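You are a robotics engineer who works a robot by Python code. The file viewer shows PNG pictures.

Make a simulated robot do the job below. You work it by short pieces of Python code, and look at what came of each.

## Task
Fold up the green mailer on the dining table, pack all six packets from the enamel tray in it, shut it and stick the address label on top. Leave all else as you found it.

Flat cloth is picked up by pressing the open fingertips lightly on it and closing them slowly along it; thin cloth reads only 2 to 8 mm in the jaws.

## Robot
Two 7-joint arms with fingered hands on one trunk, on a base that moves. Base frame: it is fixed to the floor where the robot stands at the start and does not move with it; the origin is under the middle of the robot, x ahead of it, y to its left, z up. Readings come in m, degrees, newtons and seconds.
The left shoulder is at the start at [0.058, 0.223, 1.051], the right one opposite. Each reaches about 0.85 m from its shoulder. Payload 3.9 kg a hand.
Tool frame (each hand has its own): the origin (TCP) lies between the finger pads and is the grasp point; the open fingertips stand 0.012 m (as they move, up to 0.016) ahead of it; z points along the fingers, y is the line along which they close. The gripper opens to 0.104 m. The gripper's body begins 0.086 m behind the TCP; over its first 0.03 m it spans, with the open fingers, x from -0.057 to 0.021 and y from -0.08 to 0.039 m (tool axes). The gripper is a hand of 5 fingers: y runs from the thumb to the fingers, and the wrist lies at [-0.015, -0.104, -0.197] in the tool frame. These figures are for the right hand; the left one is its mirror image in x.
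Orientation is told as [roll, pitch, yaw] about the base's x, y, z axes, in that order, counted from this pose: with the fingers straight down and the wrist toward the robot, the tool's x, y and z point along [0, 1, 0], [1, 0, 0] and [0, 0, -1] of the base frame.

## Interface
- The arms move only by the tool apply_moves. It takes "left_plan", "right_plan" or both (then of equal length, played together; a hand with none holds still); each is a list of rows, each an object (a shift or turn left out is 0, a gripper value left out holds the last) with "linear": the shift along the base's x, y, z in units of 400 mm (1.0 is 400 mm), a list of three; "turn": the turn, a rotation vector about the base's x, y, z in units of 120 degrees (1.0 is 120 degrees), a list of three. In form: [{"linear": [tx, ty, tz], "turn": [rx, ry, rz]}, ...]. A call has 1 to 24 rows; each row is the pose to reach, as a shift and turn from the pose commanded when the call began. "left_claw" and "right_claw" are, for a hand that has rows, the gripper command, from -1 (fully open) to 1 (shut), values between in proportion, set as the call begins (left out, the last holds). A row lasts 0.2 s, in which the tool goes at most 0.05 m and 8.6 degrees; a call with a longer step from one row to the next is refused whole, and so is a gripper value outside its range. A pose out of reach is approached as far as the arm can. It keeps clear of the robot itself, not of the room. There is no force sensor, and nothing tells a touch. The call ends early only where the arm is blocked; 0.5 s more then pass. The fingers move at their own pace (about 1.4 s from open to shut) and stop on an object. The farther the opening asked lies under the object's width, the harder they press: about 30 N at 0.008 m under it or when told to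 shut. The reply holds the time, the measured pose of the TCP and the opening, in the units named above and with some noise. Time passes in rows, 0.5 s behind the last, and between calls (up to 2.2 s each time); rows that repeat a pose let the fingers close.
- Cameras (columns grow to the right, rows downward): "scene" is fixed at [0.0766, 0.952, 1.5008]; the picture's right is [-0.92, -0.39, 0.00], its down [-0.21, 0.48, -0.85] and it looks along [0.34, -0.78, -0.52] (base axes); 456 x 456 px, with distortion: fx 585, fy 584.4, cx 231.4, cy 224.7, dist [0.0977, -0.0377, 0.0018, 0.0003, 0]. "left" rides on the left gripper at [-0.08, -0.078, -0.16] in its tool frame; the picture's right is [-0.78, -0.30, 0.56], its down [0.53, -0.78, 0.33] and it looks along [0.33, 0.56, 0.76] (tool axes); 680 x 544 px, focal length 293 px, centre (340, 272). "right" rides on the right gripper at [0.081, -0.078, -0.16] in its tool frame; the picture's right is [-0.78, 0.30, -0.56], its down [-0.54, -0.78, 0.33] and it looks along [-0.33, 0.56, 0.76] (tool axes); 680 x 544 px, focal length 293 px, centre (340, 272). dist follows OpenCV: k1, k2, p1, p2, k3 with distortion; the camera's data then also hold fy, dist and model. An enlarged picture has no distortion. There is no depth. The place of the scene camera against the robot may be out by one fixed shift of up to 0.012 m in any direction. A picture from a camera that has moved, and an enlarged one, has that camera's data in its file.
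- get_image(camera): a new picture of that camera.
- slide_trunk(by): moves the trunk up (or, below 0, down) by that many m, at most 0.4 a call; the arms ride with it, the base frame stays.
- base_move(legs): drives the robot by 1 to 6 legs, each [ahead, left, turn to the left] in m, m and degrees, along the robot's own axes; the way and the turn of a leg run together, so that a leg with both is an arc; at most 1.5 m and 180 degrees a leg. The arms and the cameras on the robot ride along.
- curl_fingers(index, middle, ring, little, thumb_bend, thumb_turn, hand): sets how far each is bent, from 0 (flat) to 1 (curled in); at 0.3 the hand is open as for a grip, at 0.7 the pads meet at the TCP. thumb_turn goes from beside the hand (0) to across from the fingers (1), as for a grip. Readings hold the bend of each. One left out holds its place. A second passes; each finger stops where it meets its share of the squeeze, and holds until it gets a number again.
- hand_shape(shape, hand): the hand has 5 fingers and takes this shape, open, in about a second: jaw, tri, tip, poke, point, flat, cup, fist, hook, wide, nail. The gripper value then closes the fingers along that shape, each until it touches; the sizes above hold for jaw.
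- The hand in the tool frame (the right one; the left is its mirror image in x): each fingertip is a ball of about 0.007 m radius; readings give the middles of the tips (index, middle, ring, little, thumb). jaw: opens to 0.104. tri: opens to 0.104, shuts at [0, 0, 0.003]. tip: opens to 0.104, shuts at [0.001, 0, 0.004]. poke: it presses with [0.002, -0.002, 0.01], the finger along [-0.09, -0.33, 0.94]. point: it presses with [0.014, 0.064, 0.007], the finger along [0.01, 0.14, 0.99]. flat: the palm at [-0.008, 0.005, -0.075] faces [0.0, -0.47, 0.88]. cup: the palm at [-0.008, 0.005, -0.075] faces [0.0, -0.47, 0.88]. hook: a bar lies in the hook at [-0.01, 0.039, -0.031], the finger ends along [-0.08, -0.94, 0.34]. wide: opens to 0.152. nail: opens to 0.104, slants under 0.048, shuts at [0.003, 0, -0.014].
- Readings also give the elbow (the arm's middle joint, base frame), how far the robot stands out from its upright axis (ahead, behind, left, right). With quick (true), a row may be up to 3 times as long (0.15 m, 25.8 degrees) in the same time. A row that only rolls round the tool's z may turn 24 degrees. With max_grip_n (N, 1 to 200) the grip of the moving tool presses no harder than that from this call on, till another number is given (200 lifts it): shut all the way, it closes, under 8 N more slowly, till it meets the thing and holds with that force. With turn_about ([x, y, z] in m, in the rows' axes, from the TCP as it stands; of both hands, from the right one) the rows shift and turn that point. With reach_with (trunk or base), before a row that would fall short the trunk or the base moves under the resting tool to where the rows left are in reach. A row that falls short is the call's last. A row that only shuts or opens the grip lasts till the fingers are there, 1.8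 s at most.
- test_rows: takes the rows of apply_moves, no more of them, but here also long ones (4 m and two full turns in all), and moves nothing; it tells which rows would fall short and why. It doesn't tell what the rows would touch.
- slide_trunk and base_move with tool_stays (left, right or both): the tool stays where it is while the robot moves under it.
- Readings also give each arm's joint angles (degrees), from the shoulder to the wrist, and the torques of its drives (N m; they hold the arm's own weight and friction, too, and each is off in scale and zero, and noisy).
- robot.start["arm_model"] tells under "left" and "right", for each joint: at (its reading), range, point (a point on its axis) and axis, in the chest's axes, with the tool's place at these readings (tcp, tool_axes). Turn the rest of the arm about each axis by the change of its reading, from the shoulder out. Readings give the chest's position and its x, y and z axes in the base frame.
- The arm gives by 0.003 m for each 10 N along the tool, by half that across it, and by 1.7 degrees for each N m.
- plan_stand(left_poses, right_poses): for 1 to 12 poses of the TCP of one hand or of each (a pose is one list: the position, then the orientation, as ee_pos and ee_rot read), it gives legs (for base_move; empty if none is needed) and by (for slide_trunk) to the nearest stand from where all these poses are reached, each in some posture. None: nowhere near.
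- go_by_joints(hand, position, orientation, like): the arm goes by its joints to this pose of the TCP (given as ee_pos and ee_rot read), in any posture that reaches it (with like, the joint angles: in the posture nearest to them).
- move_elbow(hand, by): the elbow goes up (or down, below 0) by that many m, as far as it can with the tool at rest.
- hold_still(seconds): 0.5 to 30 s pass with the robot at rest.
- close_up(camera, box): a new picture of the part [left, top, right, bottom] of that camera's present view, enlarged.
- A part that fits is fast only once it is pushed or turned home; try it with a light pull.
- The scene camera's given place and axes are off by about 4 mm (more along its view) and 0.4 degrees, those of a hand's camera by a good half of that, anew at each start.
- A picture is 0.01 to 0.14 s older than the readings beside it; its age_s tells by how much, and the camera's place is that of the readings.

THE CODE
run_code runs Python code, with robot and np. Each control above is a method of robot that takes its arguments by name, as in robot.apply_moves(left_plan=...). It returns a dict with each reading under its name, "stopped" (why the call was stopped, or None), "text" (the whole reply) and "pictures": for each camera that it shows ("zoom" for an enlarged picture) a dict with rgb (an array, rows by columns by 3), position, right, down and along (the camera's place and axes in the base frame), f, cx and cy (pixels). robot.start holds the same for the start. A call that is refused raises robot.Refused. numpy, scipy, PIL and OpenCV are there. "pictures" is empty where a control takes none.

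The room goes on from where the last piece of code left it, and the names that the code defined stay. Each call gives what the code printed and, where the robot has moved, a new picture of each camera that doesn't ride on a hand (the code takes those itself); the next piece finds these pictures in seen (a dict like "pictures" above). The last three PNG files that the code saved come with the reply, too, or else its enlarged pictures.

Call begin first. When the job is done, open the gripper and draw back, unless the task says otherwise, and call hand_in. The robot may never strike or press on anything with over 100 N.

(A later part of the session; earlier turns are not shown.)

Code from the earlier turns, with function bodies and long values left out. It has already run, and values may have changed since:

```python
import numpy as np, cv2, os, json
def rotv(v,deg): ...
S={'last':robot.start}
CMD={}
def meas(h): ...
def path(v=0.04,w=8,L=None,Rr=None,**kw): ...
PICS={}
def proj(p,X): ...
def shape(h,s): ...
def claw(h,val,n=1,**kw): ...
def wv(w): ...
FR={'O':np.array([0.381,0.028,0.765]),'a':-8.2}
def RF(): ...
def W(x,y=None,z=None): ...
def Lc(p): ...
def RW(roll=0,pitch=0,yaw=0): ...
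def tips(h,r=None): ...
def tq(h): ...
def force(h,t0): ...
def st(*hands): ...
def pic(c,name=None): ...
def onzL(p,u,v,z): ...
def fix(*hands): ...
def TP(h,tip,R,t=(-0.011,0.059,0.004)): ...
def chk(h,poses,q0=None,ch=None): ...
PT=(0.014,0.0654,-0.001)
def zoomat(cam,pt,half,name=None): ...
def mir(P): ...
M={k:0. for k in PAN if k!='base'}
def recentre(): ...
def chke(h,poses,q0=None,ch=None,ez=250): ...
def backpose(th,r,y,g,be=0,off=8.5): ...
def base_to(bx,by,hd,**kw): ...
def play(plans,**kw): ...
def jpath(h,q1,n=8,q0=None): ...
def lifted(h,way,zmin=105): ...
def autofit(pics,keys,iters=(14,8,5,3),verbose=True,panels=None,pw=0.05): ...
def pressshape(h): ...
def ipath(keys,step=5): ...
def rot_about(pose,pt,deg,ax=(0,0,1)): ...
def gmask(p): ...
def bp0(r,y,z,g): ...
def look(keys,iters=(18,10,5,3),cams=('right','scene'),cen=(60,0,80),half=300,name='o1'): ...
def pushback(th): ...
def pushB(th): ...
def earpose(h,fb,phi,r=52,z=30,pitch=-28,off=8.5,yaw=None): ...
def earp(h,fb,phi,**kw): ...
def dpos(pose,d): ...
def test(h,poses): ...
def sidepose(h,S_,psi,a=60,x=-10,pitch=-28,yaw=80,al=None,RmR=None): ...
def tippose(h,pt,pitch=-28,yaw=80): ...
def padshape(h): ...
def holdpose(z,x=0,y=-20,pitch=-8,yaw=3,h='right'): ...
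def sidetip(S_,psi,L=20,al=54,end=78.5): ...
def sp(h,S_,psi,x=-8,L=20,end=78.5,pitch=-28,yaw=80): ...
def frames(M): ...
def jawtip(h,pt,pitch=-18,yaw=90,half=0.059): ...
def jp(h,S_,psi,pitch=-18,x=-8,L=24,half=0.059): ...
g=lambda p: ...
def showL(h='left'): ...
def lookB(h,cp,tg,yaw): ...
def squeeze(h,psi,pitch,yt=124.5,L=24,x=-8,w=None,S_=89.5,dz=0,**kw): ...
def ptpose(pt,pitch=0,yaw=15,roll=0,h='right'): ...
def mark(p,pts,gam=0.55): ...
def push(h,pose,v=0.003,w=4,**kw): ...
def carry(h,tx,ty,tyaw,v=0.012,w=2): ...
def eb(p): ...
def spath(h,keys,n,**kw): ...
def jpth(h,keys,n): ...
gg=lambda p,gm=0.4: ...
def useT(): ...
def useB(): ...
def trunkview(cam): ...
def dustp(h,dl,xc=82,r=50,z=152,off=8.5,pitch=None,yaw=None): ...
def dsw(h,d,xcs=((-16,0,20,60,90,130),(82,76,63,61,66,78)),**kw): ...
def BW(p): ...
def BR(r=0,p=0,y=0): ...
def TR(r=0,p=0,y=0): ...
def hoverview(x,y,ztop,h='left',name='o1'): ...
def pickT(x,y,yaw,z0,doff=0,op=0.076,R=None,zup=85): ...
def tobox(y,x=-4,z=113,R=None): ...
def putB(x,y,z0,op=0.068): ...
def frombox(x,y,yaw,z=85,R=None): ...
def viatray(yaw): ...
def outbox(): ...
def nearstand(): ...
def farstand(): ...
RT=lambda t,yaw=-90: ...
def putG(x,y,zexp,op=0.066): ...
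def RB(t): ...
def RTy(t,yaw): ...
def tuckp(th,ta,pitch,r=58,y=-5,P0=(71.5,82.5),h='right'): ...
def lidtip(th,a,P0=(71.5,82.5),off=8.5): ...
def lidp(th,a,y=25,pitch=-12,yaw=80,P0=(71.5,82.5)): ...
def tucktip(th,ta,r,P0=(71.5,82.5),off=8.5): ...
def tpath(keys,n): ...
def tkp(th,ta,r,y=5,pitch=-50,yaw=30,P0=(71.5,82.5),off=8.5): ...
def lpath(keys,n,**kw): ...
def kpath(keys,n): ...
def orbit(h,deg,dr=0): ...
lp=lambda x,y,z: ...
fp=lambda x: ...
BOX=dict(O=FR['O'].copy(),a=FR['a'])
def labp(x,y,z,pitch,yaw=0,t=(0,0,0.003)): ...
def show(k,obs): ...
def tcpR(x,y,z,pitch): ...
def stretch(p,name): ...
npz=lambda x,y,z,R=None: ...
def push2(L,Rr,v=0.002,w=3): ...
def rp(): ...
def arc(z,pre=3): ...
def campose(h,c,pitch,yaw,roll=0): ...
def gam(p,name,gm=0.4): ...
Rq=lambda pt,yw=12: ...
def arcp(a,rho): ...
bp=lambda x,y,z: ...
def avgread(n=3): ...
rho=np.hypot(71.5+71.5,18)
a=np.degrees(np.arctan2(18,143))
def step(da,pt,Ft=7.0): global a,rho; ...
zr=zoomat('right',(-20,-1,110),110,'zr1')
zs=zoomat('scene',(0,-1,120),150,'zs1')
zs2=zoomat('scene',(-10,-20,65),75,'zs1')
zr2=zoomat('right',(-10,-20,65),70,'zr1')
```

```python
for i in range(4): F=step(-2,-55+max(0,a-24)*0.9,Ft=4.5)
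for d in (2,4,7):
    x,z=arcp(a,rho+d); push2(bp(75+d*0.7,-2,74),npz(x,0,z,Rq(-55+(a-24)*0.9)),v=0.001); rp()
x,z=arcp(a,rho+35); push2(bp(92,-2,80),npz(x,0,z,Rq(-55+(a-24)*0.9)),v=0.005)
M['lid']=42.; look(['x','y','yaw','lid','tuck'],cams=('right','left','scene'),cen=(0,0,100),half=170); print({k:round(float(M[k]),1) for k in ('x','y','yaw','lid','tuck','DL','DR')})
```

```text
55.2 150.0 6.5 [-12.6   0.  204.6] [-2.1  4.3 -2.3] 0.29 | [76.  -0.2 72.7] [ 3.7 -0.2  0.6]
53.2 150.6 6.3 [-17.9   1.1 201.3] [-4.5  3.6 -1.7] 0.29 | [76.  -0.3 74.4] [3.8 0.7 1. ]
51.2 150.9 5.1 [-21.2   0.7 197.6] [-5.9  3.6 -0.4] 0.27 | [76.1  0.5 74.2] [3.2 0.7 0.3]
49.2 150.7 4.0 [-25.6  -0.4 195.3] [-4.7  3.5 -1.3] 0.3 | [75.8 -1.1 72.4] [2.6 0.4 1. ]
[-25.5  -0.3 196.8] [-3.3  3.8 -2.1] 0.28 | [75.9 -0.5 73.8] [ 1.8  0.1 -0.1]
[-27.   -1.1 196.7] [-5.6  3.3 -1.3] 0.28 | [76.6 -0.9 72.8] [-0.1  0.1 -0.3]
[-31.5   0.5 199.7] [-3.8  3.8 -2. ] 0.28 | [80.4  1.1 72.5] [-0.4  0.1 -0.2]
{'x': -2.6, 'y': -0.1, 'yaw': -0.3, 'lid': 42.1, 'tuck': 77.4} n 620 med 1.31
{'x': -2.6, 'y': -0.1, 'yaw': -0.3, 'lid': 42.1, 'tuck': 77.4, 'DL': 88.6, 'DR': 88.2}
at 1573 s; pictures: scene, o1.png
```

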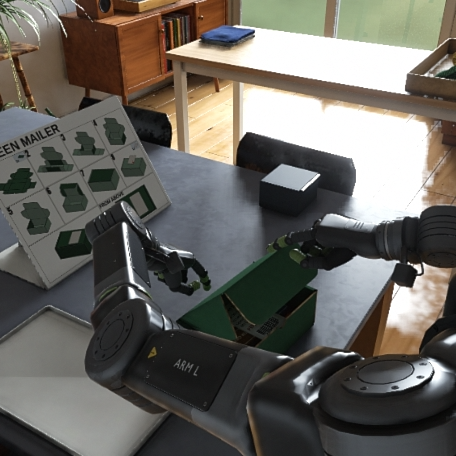

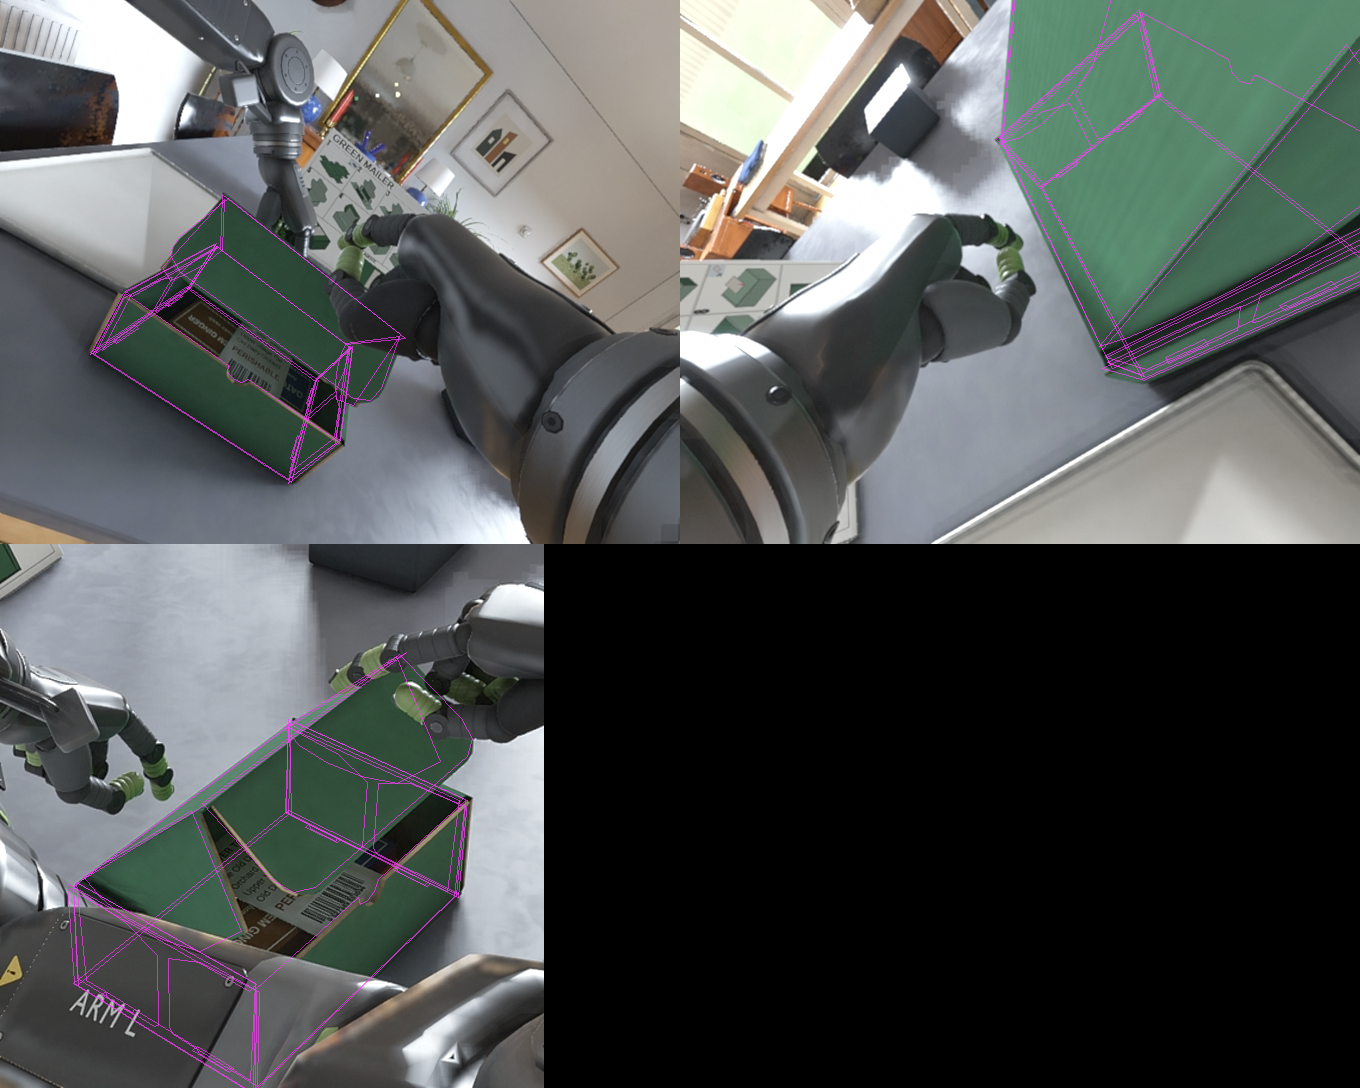

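```python
recentre(); BOX['O']=FR['O'].copy(); BOX['a']=FR['a']
tk=lambda th,ta,pt,r=58:tuckp(th,ta,pt,r=r,y=-20,P0=(71.5,82))
ways=[(W(-150,-20,190),RW(0,-55,5)),tk(43,77.4,-85,r=105),tk(43,77.4,-85),tk(20,77.4,-72),tk(0,77.4,-58),tk(-22,77.4,-42)]
chk('right',ways,S['last']['right_joint angles']); test('right',ways)
Rp=RW(0,-22,-80); pp=lambda x,y,z:(TP('left',(x,y,z),Rp,PT),Rp)
wl=[bp(100,60,130),bp(100,175,150),pp(-60,150,140),pp(-62,112,92)]
chk('left',wl,S['last']['left_joint angles']); test('left',wl)
```

```text
frame in table coords [-32.7 171.2   0. ] -7.329209429451653
   [-150.  -20.  190.] [ -7.  24. -25. 130. -11. -21.  28.] 14 0.0 elbow [-651.2 -123.9  130.4]
   [-116.9  -20.   130.8] [ -8.   2. -16.  92.  -8.  41.   8.] 25 0.0 elbow [-617.8   -8.9  106.9]
   [-76.3 -20.  154.6] [ -2.  -0. -17.  90.  -8.  36.   8.] 23 0.0 elbow [-581.8  -10.9  104.9]
   [-36.4 -20.  206.1] [  4.   1. -20. 104.  -7.   4.  10.] 24 0.0 elbow [-553.1  -31.1  106.3]
   [ 12.4 -20.  235.2] [ 17.   1. -23. 106.  -3. -24.   9.] 24 0.0 elbow [-483.7  -53.1  121.7]
   [ 73.8 -20.  246. ] [ 34.  -3. -23.  94.   2. -46.   8.] 20 0.0 elbow [-394.4  -62.4  167. ]
every row is in reach
   [113.6 125.5 127.9] [ 64.  24. -48.  53.  83. -72. -54.] 43 0.0 elbow [-117.5  410.1  303.2]
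   [113.6 240.5 147.9] [ 59.  39. -44.  64.  89. -78. -58.] 37 0.0 elbow [-133.2  497.4  305.2]
   [-56.7 211.8 114.6] [ 19.  58. -33. 111.  91. -39. -39.] 33 0.0 elbow [-252.8  625.3  263.9]
   [-58.7 173.8  66.6] [ 21.  50. -38. 105.  83. -37. -40.] 39 0.0 elbow [-249.9  590.4  227.3]
every row is in reach
at 1573 s; pictures: scene
```

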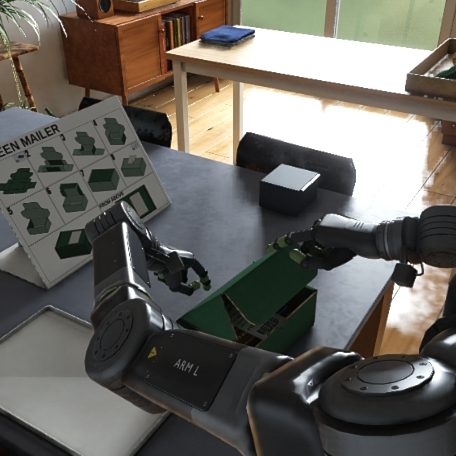

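```python
path(L=wl[:3],Rr=[npz(-75,0,235,Rq(-40)),ways[0],None],v=0.02)
shape('right','tri'); claw('right',wv(0.04),n=4)
path(L=[pp(-62,112,102)],Rr=[ways[1]],v=0.015); fix('left','right'); st(); print(tips('left')[0])
zl=zoomat('left',(-62,108,88),40,'zl1'); pr=pic('right','r1'); zs=zoomat('scene',(-40,0,110),150,'zs1')
```

```text
L tcp [-58.5 173.6  76.4] rpy [ -0.2 -22.4 -79.7] err [ 0.1 -0.1 -0.2] w 0.0 bend [0.29, 1.0, 1.0, 1.0, 0.99, 0.88] q [ 22  51 -40 106  84 -36 -38]
R tcp [-116.7  -19.   131. ] rpy [  2.  -84.8  -2. ] err [0.1 1.  0.2] w 0.0393 bend [0.55, 0.55, 0.95, 0.96, 0.55, 1.0] q [-10  -5  -9  92 -22  42  19]
[-61.8 114.8 100. ]
at 1584 s; pictures: scene, zl1.png, r1.png, zs1.png
```

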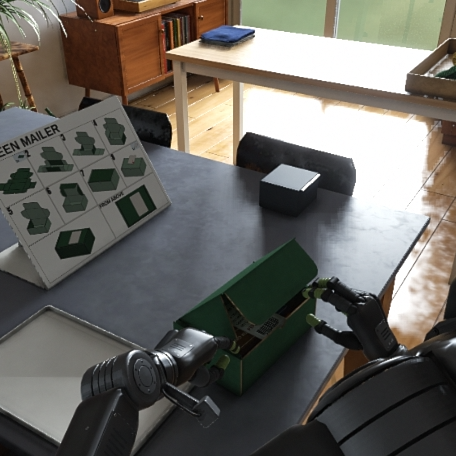

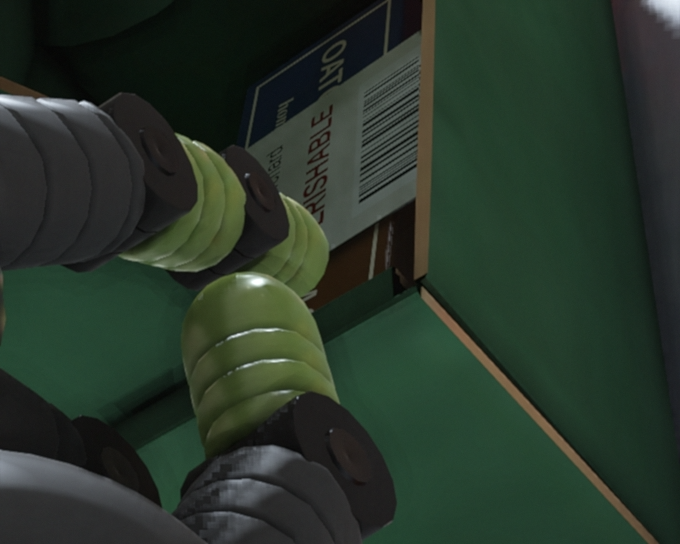

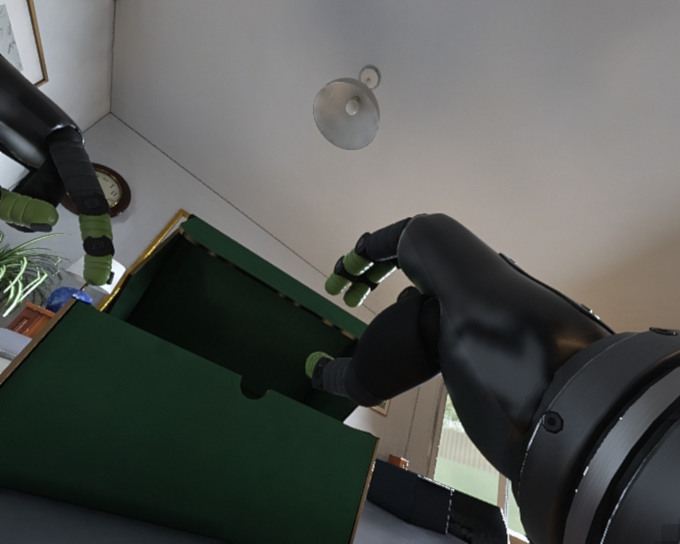

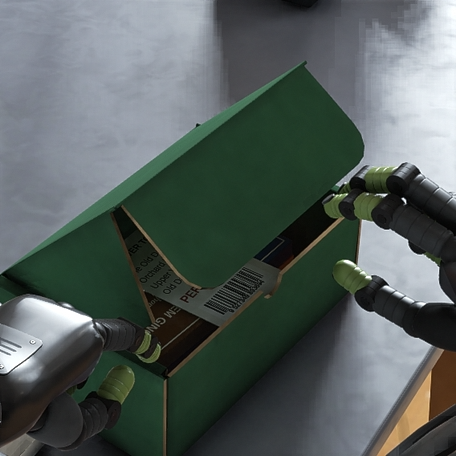

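```python
tL=tq('left')
for z in (96,92,89):
    push('left',pp(-62,108.5,z),v=0.003); print(z,tips('left')[0],force('left',tL))
path(Rr=[tk(43,77.4,-85)],v=0.008); print(tips('right')); zs0=zoomat('scene',(-70,-20,150),70,'zs0')
tR=tq('right'); claw('right',1,n=8,max_grip_n=7); st('right'); print(force('right',tR))
zs=zoomat('scene',(-40,0,110),150,'zs1')
```

```text
96 [-62.2 110.8  95.6] [-1.   2.2  1.6]
92 [-61.6 108.7  89.8] [-0.6 -0.5 -0.1]
89 [-60.9 109.5  88. ] [-1.3  2.4  4.3]
[[ -69.   -11.6  181.8]
 [ -69.3  -27.6  181.6]
 [-131.7  -43.8  153.1]
 [-137.8  -56.1  151.8]
 [ -75.1  -19.4  127.2]]
R tcp [-77.4 -20.2 156.1] rpy [  2.  -85.2  -2. ] err [-1.1 -0.2  1.5] w 0.0073 bend [0.68, 0.68, 1.0, 1.0, 0.66, 1.0] q [ -2  -1 -16  90 -11  36  10]
[-2.6 -0.7  2.9]
at 1591 s; pictures: scene, zs0.png, zs1.png
```

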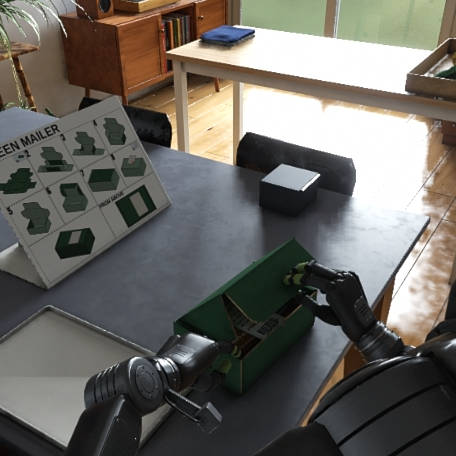

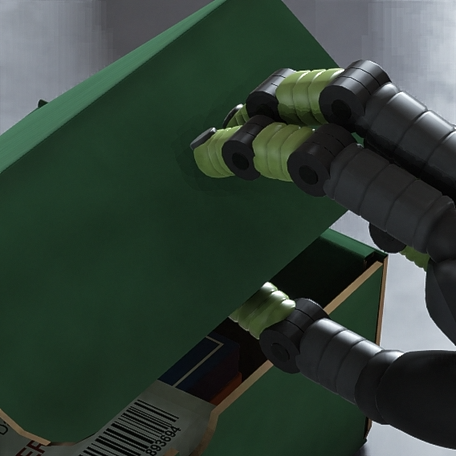

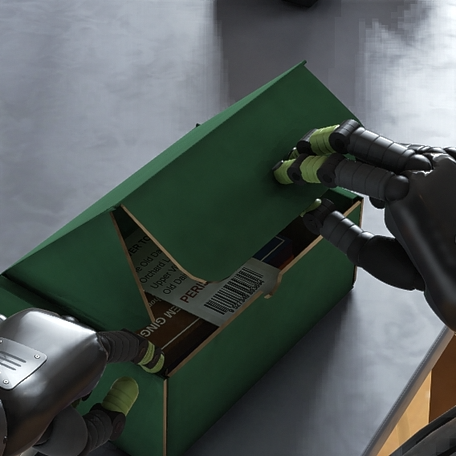

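```python
push('left',pp(-62,108.5,87.5),v=0.002)
pit=lambda th:float(np.interp(th,[-25,0,20,43],[-38,-55,-70,-85]))
path(Rr=[tk(th,77.4,pit(th)) for th in (38,33,28,23,18,13,8,3)],v=0.006); st(); print(force('right',tR),force('left',tL))
zs=zoomat('scene',(0,0,130),170,'zs1'); pl=pic('left','l1')
```

```text
L tcp [-58.7 169.7  63.8] rpy [ -0.4 -23.  -79.6] err [-0.  -0.6  1.7] w 0.096 bend [0.29, 1.0, 1.0, 1.0, 0.99, 0.88] q [ 22  50 -40 104  85 -35 -41]
R tcp [  4.4 -19.7 232.7] rpy [  0.2 -57.1  -0.1] err [-0.1  0.3  0.6] w 0.0019 bend [0.7, 0.7, 1.0, 1.0, 0.68, 1.0] q [ 17   4 -25 107  -6 -26  15]
[-11.6   2.    0.1] [-1.1  0.5  6.5]
at 1596 s; pictures: scene, zs1.png, l1.png
```

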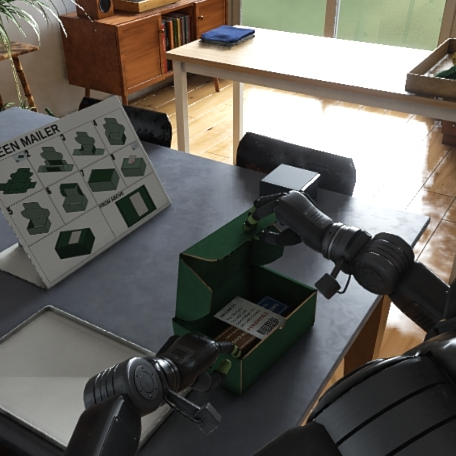

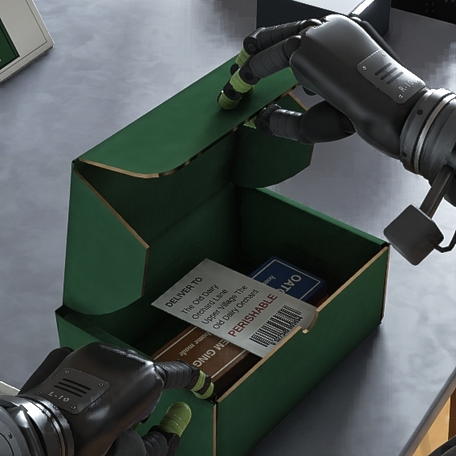

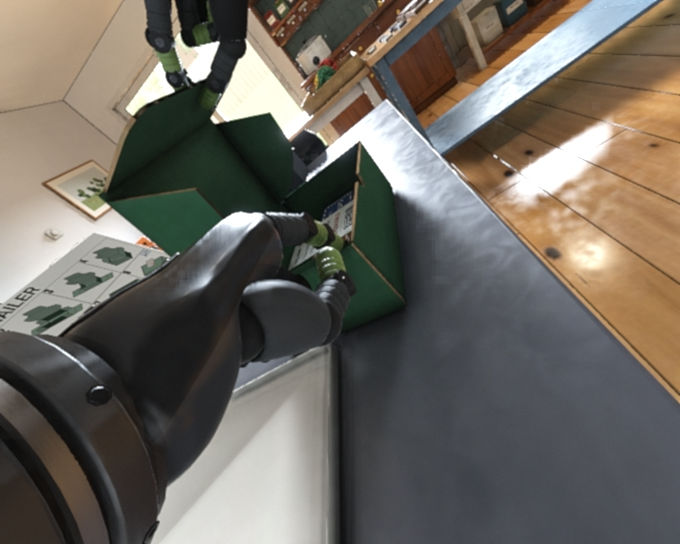

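```python
pit=lambda th:float(np.interp(th,[-32,0,20,43],[-33,-55,-70,-85]))
path(Rr=[tk(th,77.4,pit(th)) for th in (-2,-7,-12,-17,-22,-27,-31)],v=0.006); zs0=zoomat('scene',(0,0,130),170,'zs0')
path(Rr=[tk(th,77.4,pit(th)) for th in (-26,-21,-15)],v=0.006)
claw('right',wv(0.035),n=5); path(Rr=[tk(-15,77.4,pit(-15),r=115)],v=0.01)
push('left',pp(-62,108.5,100),v=0.004)
path(Rr=[(W(-110,-130,250),RW(0,-25,25))],L=[pp(-70,130,150)],v=0.02)
M['lid']=-16.; M['tuck']=77.; look(['x','y','yaw','lid','tuck','DL','DR'],cams=('right','left','scene'),cen=(0,0,100),half=170); print({k:round(float(M[k]),1) for k in ('x','y','yaw','lid','tuck','DL','DR')})
```

```text
{'x': 0.4, 'y': -1.5, 'yaw': 0.3, 'lid': -15.7, 'tuck': 79.2, 'DL': 87.1, 'DR': 92.3} n 1136 med 1.36
{'x': 0.4, 'y': -1.5, 'yaw': 0.3, 'lid': -15.7, 'tuck': 79.2, 'DL': 87.1, 'DR': 92.3}
at 1611 s; pictures: scene, zs0.png, o1.png
```

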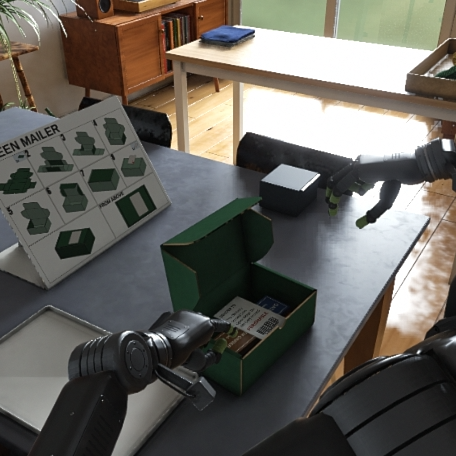

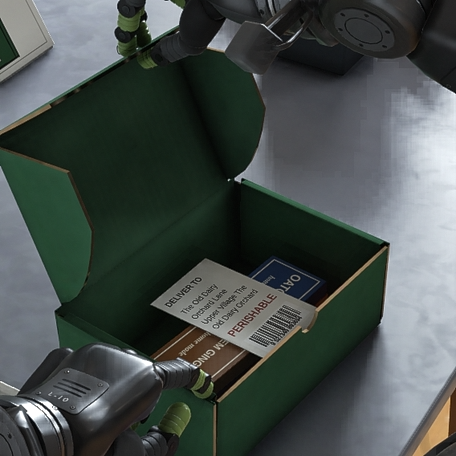

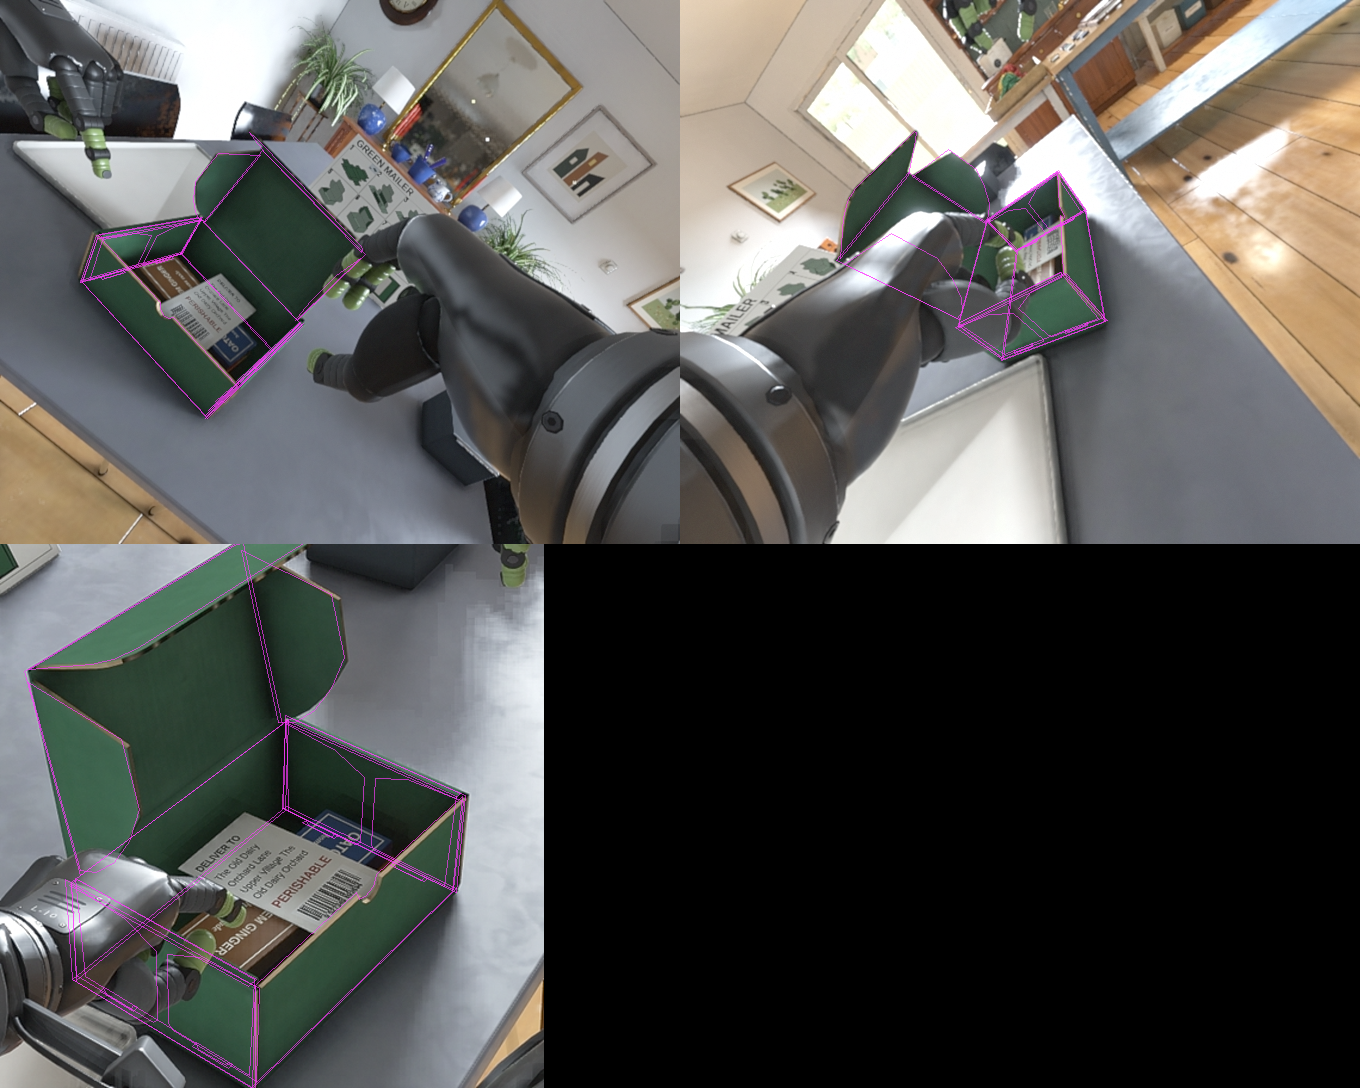

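```python
recentre(); BOX['O']=FR['O'].copy(); BOX['a']=FR['a']
path(Rr=[(W(-70,-190,230),RW(0,-15,40))],v=0.02)
Rg=RW(0,0,-90)
path(L=[(W(-75,120,190),RW(0,-10,-85))],v=0.02)
shape('left','tip')
for w in (0.1,0.09,0.078,0.07):
    claw('left',wv(w),n=4); print(w,S['last']['left_width'],S['last']['left_fingertips'],S['last']['left_bend'])
claw('left',wv(0.092),n=4)
path(L=[(W(-60,-10,150),Rg)],v=0.02); fix('left'); st(); print(tips('left'))
zl=zoomat('left',(-10,-10,48),85,'zl1'); zr=zoomat('right',(-10,-10,48),85,'zr1'); zs=zoomat('scene',(-10,-10,60),100,'zs1')
for z_,n_ in ((zl,'zl1'),(zr,'zr1'),(zs,'zs1')): gam(z_,n_,0.65)
```

```text
frame in table coords [-32.5 169.6   0. ] -7.018657251261757
0.1 0.0938 [[-0.0005, 0.057, 0.0032], [0.009, -0.0027, -0.0465], [0.0252, -0.0068, -0.0561], [0.0369, -0.0082, -0.0623], [0.0, -0.0566, 0.0018]] [0.32, 0.93, 0.95, 0.96, 0.33, 0.97]
0.09 0.0937 [[0.0007, 0.0511, 0.0037], [0.009, -0.0027, -0.0465], [0.0253, -0.0072, -0.0548], [0.0372, -0.0083, -0.0608], [0.0002, -0.0528, 0.0032]] [0.35, 0.93, 0.95, 0.96, 0.32, 0.98]
0.078 0.0782 [[-0.0001, 0.0456, 0.004], [0.0088, -0.004, -0.0471], [0.0242, -0.0075, -0.0561], [0.0358, -0.0086, -0.0606], [-0.0003, -0.0466, 0.0034]] [0.4, 0.93, 0.95, 0.96, 0.41, 0.99]
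0.07 0.0721 [[0.0006, 0.0426, 0.0045], [0.0088, -0.004, -0.0471], [0.025, -0.0064, -0.0547], [0.0358, -0.0086, -0.0606], [0.0005, -0.043, 0.0024]] [0.43, 0.93, 0.95, 0.96, 0.42, 1.0]
L tcp [-58.5  -9.8 150. ] rpy [  0.2   0.1 -89.8] err [1.5 0.2 0. ] w 0.0945 bend [0.34, 0.93, 0.95, 0.96, 0.34, 0.98] q [ 59  18 -57  86  65 -71 -14]
R tcp [ -69.3 -190.5  228.7] rpy [  0.  -15.   39.9] err [ 0.7 -0.5 -1.3] w 0.0338 bend [0.56, 0.57, 0.95, 0.96, 0.58, 1.0] q [ 58  45 -43  84  94 -65 -39]
[[-58.1 -63.1 145.6]
 [-49.9  -5.8 197.1]
 [-33.8  -3.4 204.8]
 [-23.   -1.1 210.7]
 [-59.4  43.8 146.9]]
at 1626 s; pictures: scene, zl1.png, zr1.png, zs1.png
```

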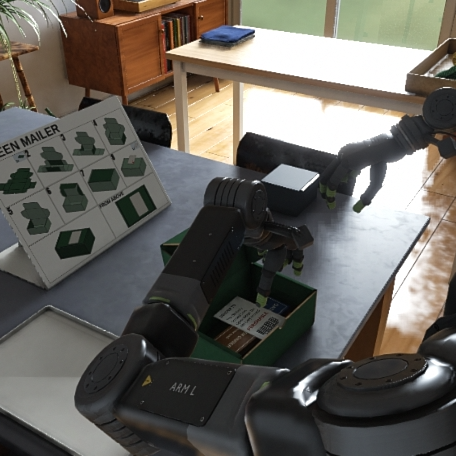

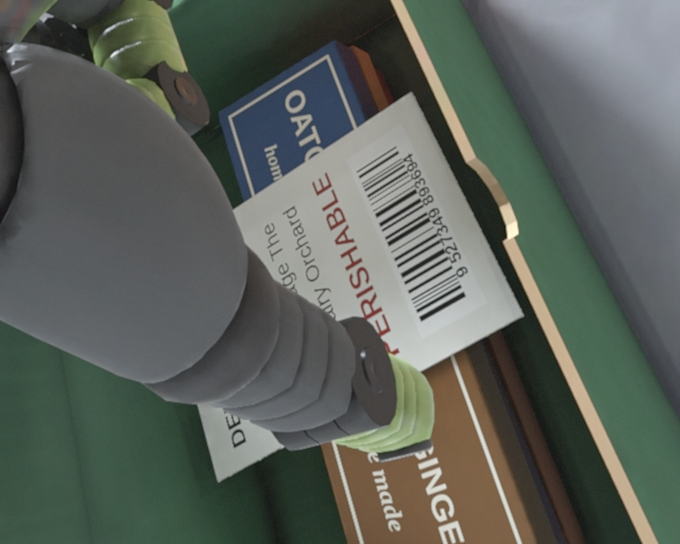

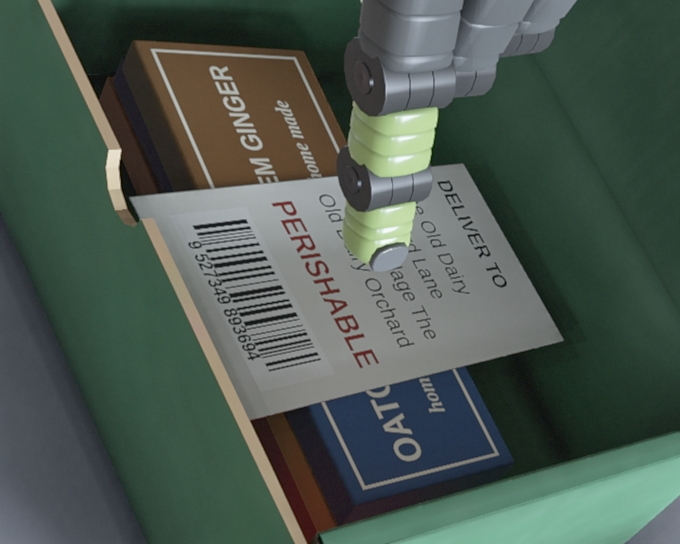

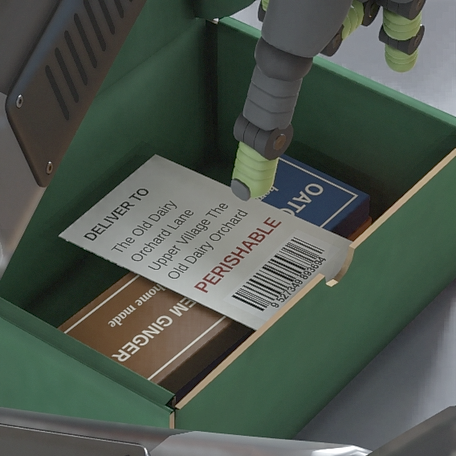

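```python
p,R=meas('left')
show('nearL',[(zl,523,316),(zr,129,197)]); show('farL',[(zl,219,481),(zr,463,164)]); show('farL s',[(zl,219,481),(zr,463,164),(zs,59,235)]); show('farR',[(zr,564,341),(zs,156,154)])
show('bar TL',[(zl,421,321),(zr,248,220)]); show('bar TR',[(zl,358,167),(zr,319,361)])
show('blue back R',[(zl,219,112),(zr,513,462)]); show('blue front R',[(zl,334,41),(zr,354,505)])
show('notchL out',[(zl,518,235),(zr,108,152)])
for z in (47,49): print(z,[onzL(zl,u,v,z) for u,v in ((523,316),(412,93),(219,481),(356,126),(466,348))],[onzL(zr,u,v,z) for u,v in ((129,197),(463,164),(564,341),(311,404),(133,42))])
```

```text
nearL [-58.4  23.9  46.4] tool [ -0.1 -33.5 103.7] [array([ 2.6, -0.5]), array([ 2.8, -0.3])]
farL [54.6 29.9 47. ] tool [113.  -39.  103.5] [array([ 0.4, -0.1]), array([ 0.3, -0.1])]
farL s [53.7 29.4 48.4] tool [112.  -38.5 102.1] [array([-0.4, -2.5]), array([ 0.2, -1.2]), array([-0.6,  1. ])]
farR [ 58.  -46.6  45.4] tool [116.   37.5 105. ] [array([ 0.3, -0.1]), array([0.1, 0.2])]
bar TL [-28.7  13.3  45.9] tool [ 29.5 -22.7 104.2] [array([ 0.8, -0.2]), array([ 0.8, -0.1])]
bar TR [-27.3 -38.   44.8] tool [ 30.7  28.6 105.2] [array([ 1.1, -0.2]), array([ 1.3, -0.3])]
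blue back R [ 18.  -84.5  43. ] tool [ 75.9  75.2 107.1] [array([ 0.6, -0.1]), array([ 0.7, -0.3])]
blue front R [-35.3 -84.2  42. ] tool [ 22.6  74.7 107.9] [array([ 1.7, -0.4]), array([ 2.2, -0.6])]
notchL out [-76.3  12.8  82. ] tool [-17.9 -22.5  68. ] [array([ 0.4, -0.1]), array([ 0.4, -0. ])]
47 [array([-57.9,  23.9,  47. ]), array([-54.8, -50. ,  47. ]), array([54.8, 29.9, 47. ]), array([-32.5, -50. ,  47. ]), array([-38.8,  25.1,  47. ])] [array([-59.5,  23.5,  47. ]), array([54.5, 29.9, 47. ]), array([ 56.5, -47.5,  47. ]), array([-37.1, -52.5,  47. ]), array([-38.,  82.,  47.])]
49 [array([-58.5,  24.2,  49. ]), array([-55.4, -49.1,  49. ]), array([53.3, 30.2, 49. ]), array([-33.3, -49.1,  49. ]), array([-39.5,  25.5,  49. ])] [array([-60.5,  22. ,  49. ]), array([52.8, 28.4, 49. ]), array([ 54.8, -48.4,  49. ]), array([-38.2, -53.5,  49. ]), array([-39.1,  80.2,  49. ])]
at 1626 s; pictures: none, as the robot has not moved
```

```python
Rg=RW(0,0,-87); gp=lambda x,y,z:(TP('left',(x,y,z),Rg,(0,0,0.0035)),Rg)
path(L=[gp(-48,-14,100),gp(-48,-14,62)],v=0.012); fix('left'); path(L=[gp(-48,-14,48.5)],v=0.004); st('left'); print(tips('left')[[0,4]])
claw('left',wv(0.084),n=4,max_grip_n=3); print(tips('left')[[0,4]])
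zl=zoomat('left',(-48,-14,48),50,'zl1'); zr=zoomat('right',(-48,-14,48),50,'zr1'); zs=zoomat('scene',(-40,-10,50),70,'zs1')
for z_,n_ in ((zl,'zl1'),(zr,'zr1'),(zs,'zs1')): gam(z_,n_,0.6)
```

```text
L tcp [-47.4 -14.7  50.7] rpy [  0.2   0.1 -86.8] err [ 0.6 -0.7 -1.3] w 0.0945 bend [0.34, 0.93, 0.95, 0.96, 0.34, 0.98] q [ 52  15 -60  76  60 -60 -19]
[[-44.1 -68.   46.3]
 [-51.1  38.8  47.6]]
[[-44.6 -63.8  46.4]
 [-50.1  34.9  48.7]]
at 1631 s; pictures: scene, zl1.png, zr1.png, zs1.png
```

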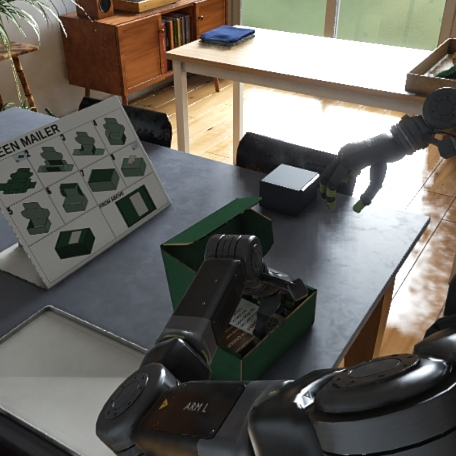

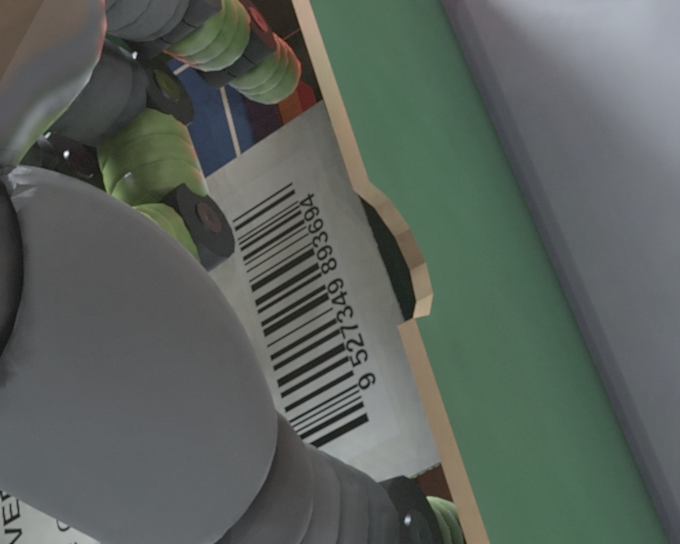

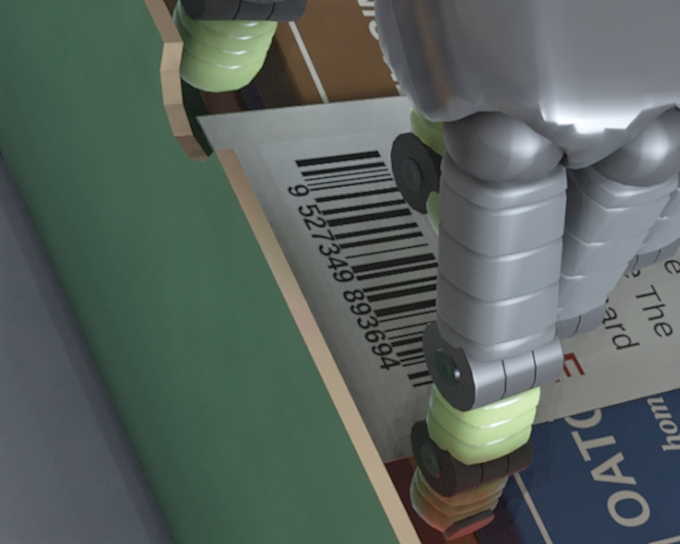

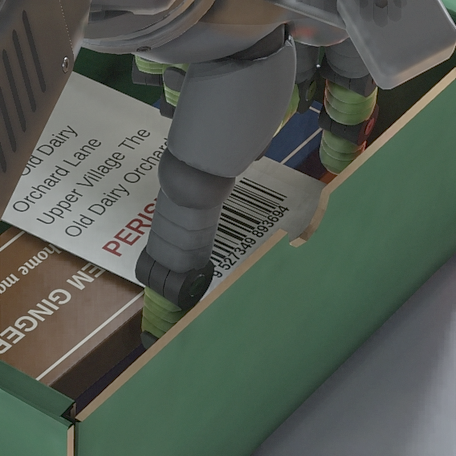

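```python
p,R=meas('left'); T_=W(np.array(tips('left'))[[0,4]]); print(proj(zl,T_),proj(zr,T_))
show('idx',[(zl,272,74),(zr,452,497)]); show('bar TL',[(zl,368,420),(zr,378,151)]); show('9',[(zl,367,381),(zr,297,190)]); show('4',[(zl,307,199),(zr,383,362)])
claw('left',1,n=8,max_grip_n=3); st('left'); print(tips('left')[[0,4]])
zl=zoomat('left',(-48,-14,48),50,'zl1'); zr=zoomat('right',(-20,-14,48),70,'zr1')
for z_,n_ in ((zl,'zl1'),(zr,'zr1')): gam(z_,n_,0.6)
```

```text
[[268.1709  68.3942]
 [430.6776 545.7039]] [[462.7397 499.2542]
 [228.5276  59.2564]]
idx [-45.2 -62.4  45.6] tool [-0.8 47.8  5.3] [array([ 2.3, -0.7]), array([ 2.8, -1.1])]
bar TL [-37.2  11.2  46.6] tool [ 11.4 -25.2   4.5] [array([-35.2,   8.9]), array([-34.6,  10.5])]
9 [-46.9   6.   46.3] tool [  1.4 -20.6   4.8] [array([ 3.7, -1.1]), array([ 3.7, -1.2])]
4 [-45.2 -32.3  44.9] tool [ 1.  17.7  6.1] [array([ 4.7, -1.4]), array([ 5.4, -2.1])]
L tcp [-47.3 -14.7  51.1] rpy [  0.2   0.1 -86.8] err [ 0.7 -0.7 -0.9] w 0.0567 bend [0.48, 0.96, 0.98, 0.99, 0.47, 1.0] q [ 52  15 -60  76  60 -60 -19]
[[-44.7 -49.3  46.4]
 [-49.1  19.5  48.5]]
at 1634 s; pictures: scene, zl1.png, zr1.png
```

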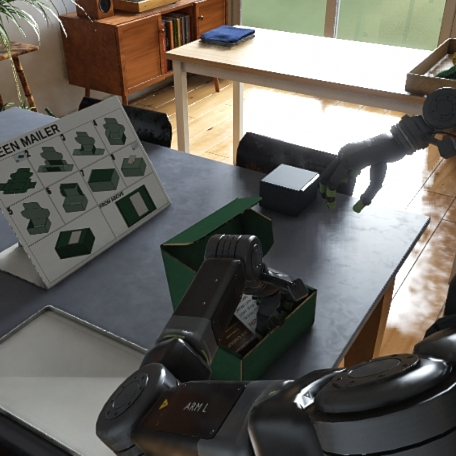

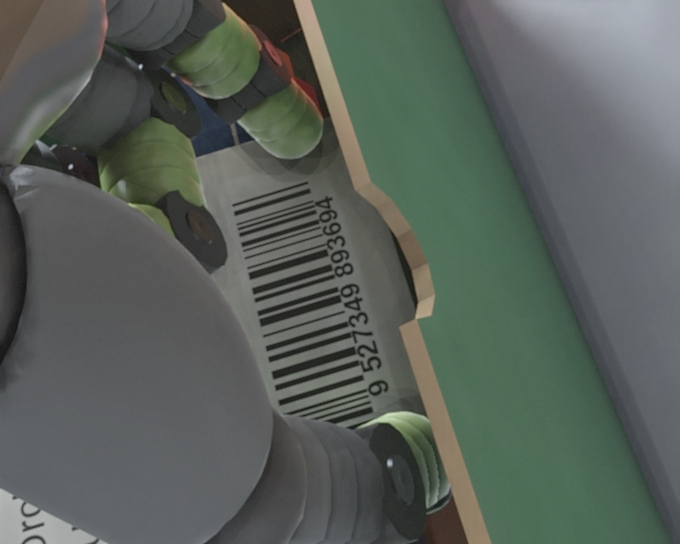

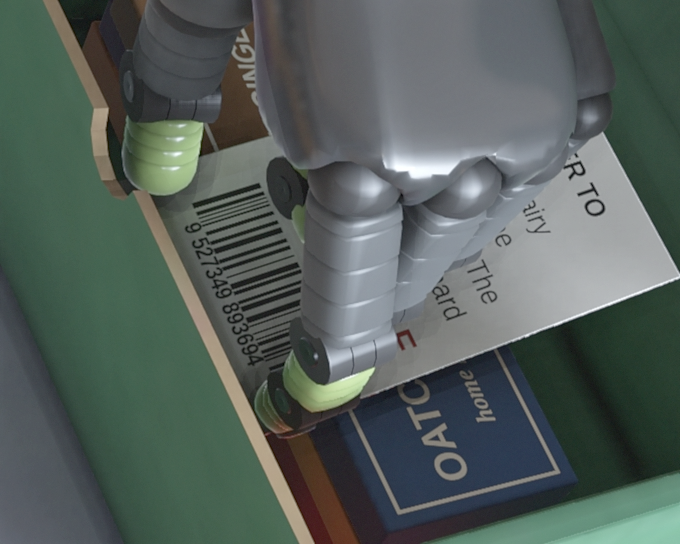

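```python
path(L=[gp(-48,-14,58)],v=0.002)
claw('left',wv(0.092),n=5); path(L=[gp(-50,-14,75)],v=0.005); print(tips('left')[[0,4]])
zl=zoomat('left',(-30,-14,46),60,'zl1'); zr=zoomat('right',(-5,-14,46),80,'zr1')
for z_,n_ in ((zl,'zl1'),(zr,'zr1')): gam(z_,n_,0.6)
```

```text
[[-47.4 -68.5  73.8]
 [-53.   38.7  73.9]]
at 1638 s; pictures: scene, zl1.png, zr1.png
```

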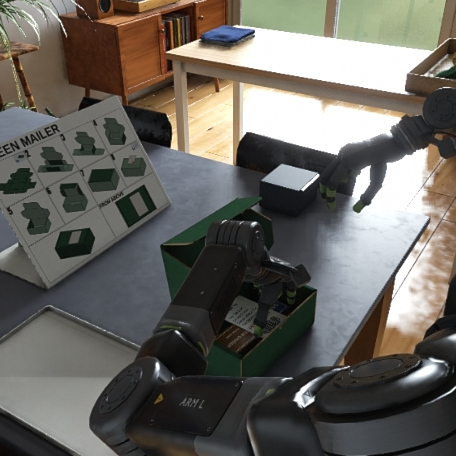

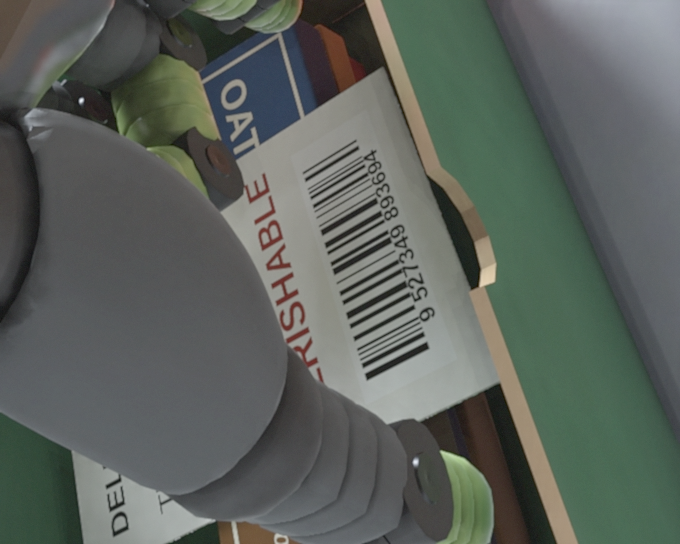

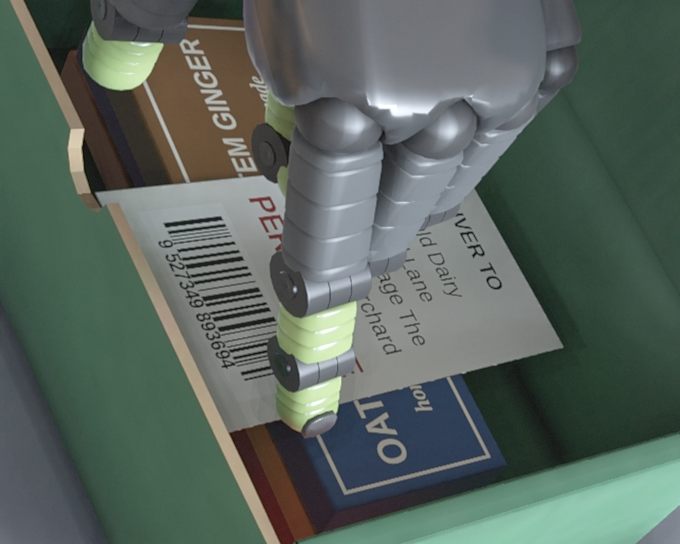

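```python
print([onzL(zl,u,v,z) for u,v,z in ((500,384,46.5),(384,67,45),(293,27,43),(455,404,46))],[onzL(zr,u,v,z) for u,v,z in ((96,192,46.5),(564,348,45.4))])
path(L=[gp(-50.5,-14,55)],v=0.006); fix('left'); path(L=[gp(-50.5,-13.5,39.5)],v=0.003); print(tips('left')[[0,4]])
claw('left',wv(0.078),n=3); claw('left',wv(0.068),n=4); st('left'); print(tips('left')[[0,4]])
zl=zoomat('left',(-40,-14,46),55,'zl1'); zr=zoomat('right',(-5,-14,46),80,'zr1')
for z_,n_ in ((zl,'zl1'),(zr,'zr1')): gam(z_,n_,0.6)
```

```text
[array([-57.4,  20.6,  46.5]), array([-55.7, -54.2,  45. ]), array([-34.8, -79.3,  43. ]), array([-46.8,  20.7,  46. ])] [array([-59.9,  19.9,  46.5]), array([ 56.4, -51.6,  45.4])]
[[-46.3 -67.7  37.3]
 [-51.2  39.5  37.2]]
L tcp [-48.6 -14.3  40.7] rpy [ -0.2   0.  -87.2] err [ 1.9 -0.8 -2.3] w 0.0638 bend [0.44, 0.96, 0.98, 0.99, 0.45, 1.0] q [ 51  15 -60  75  61 -59 -21]
[[-47.  -54.2  36.5]
 [-50.3  26.1  37.5]]
at 1644 s; pictures: scene, zl1.png, zr1.png
```

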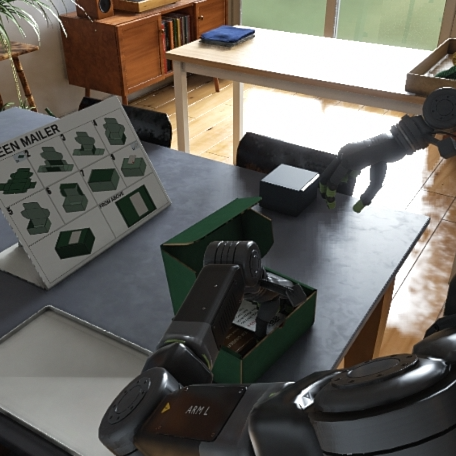

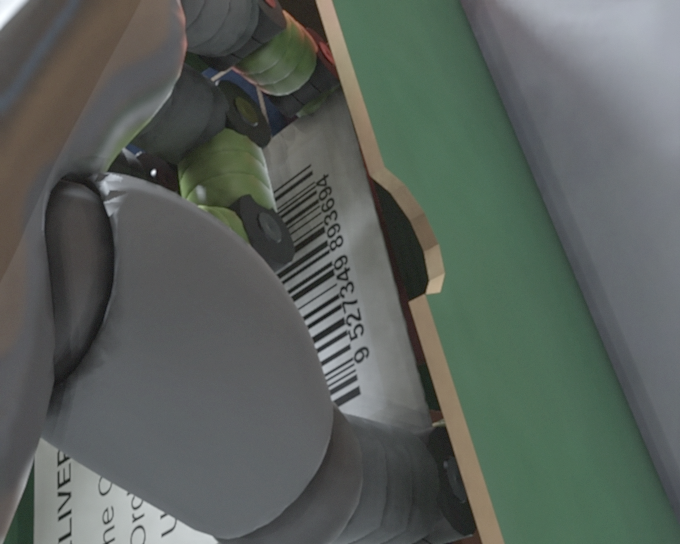

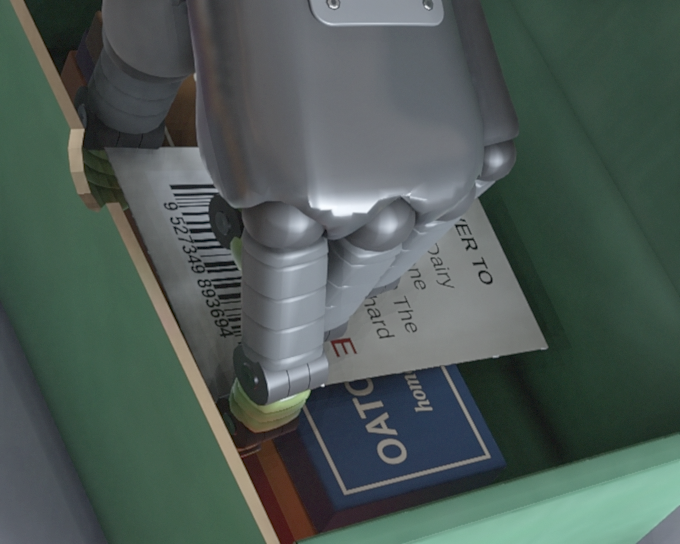

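```python
def cr(x,z,tilt):
    R=RF()@rotv([0,1,0],-tilt)@RF().T@Rg; return TP('left',(x,-13.5,z),R,(0,0,0.0035-0.018)),R
print(Lc(cr(-50.5,57.5,0)[0]),Lc(CMD['left'][0]))
path(L=[cr(-48,65,1),cr(-43,72,3),cr(-33,75.5,6)],v=0.003); print(tips('left')[[0,4]])
zl=zoomat('left',(-25,-14,60),60,'zl1'); zr=zoomat('right',(5,-14,50),85,'zr1')
for z_,n_ in ((zl,'zl1'),(zr,'zr1')): gam(z_,n_,0.6)
```

```text
[-50.5 -13.5  43. ] [-50.5 -13.5  43. ]
[[-27.9 -53.8  55.1]
 [-31.3  26.5  55.5]]
at 1646 s; pictures: scene, zl1.png, zr1.png
```

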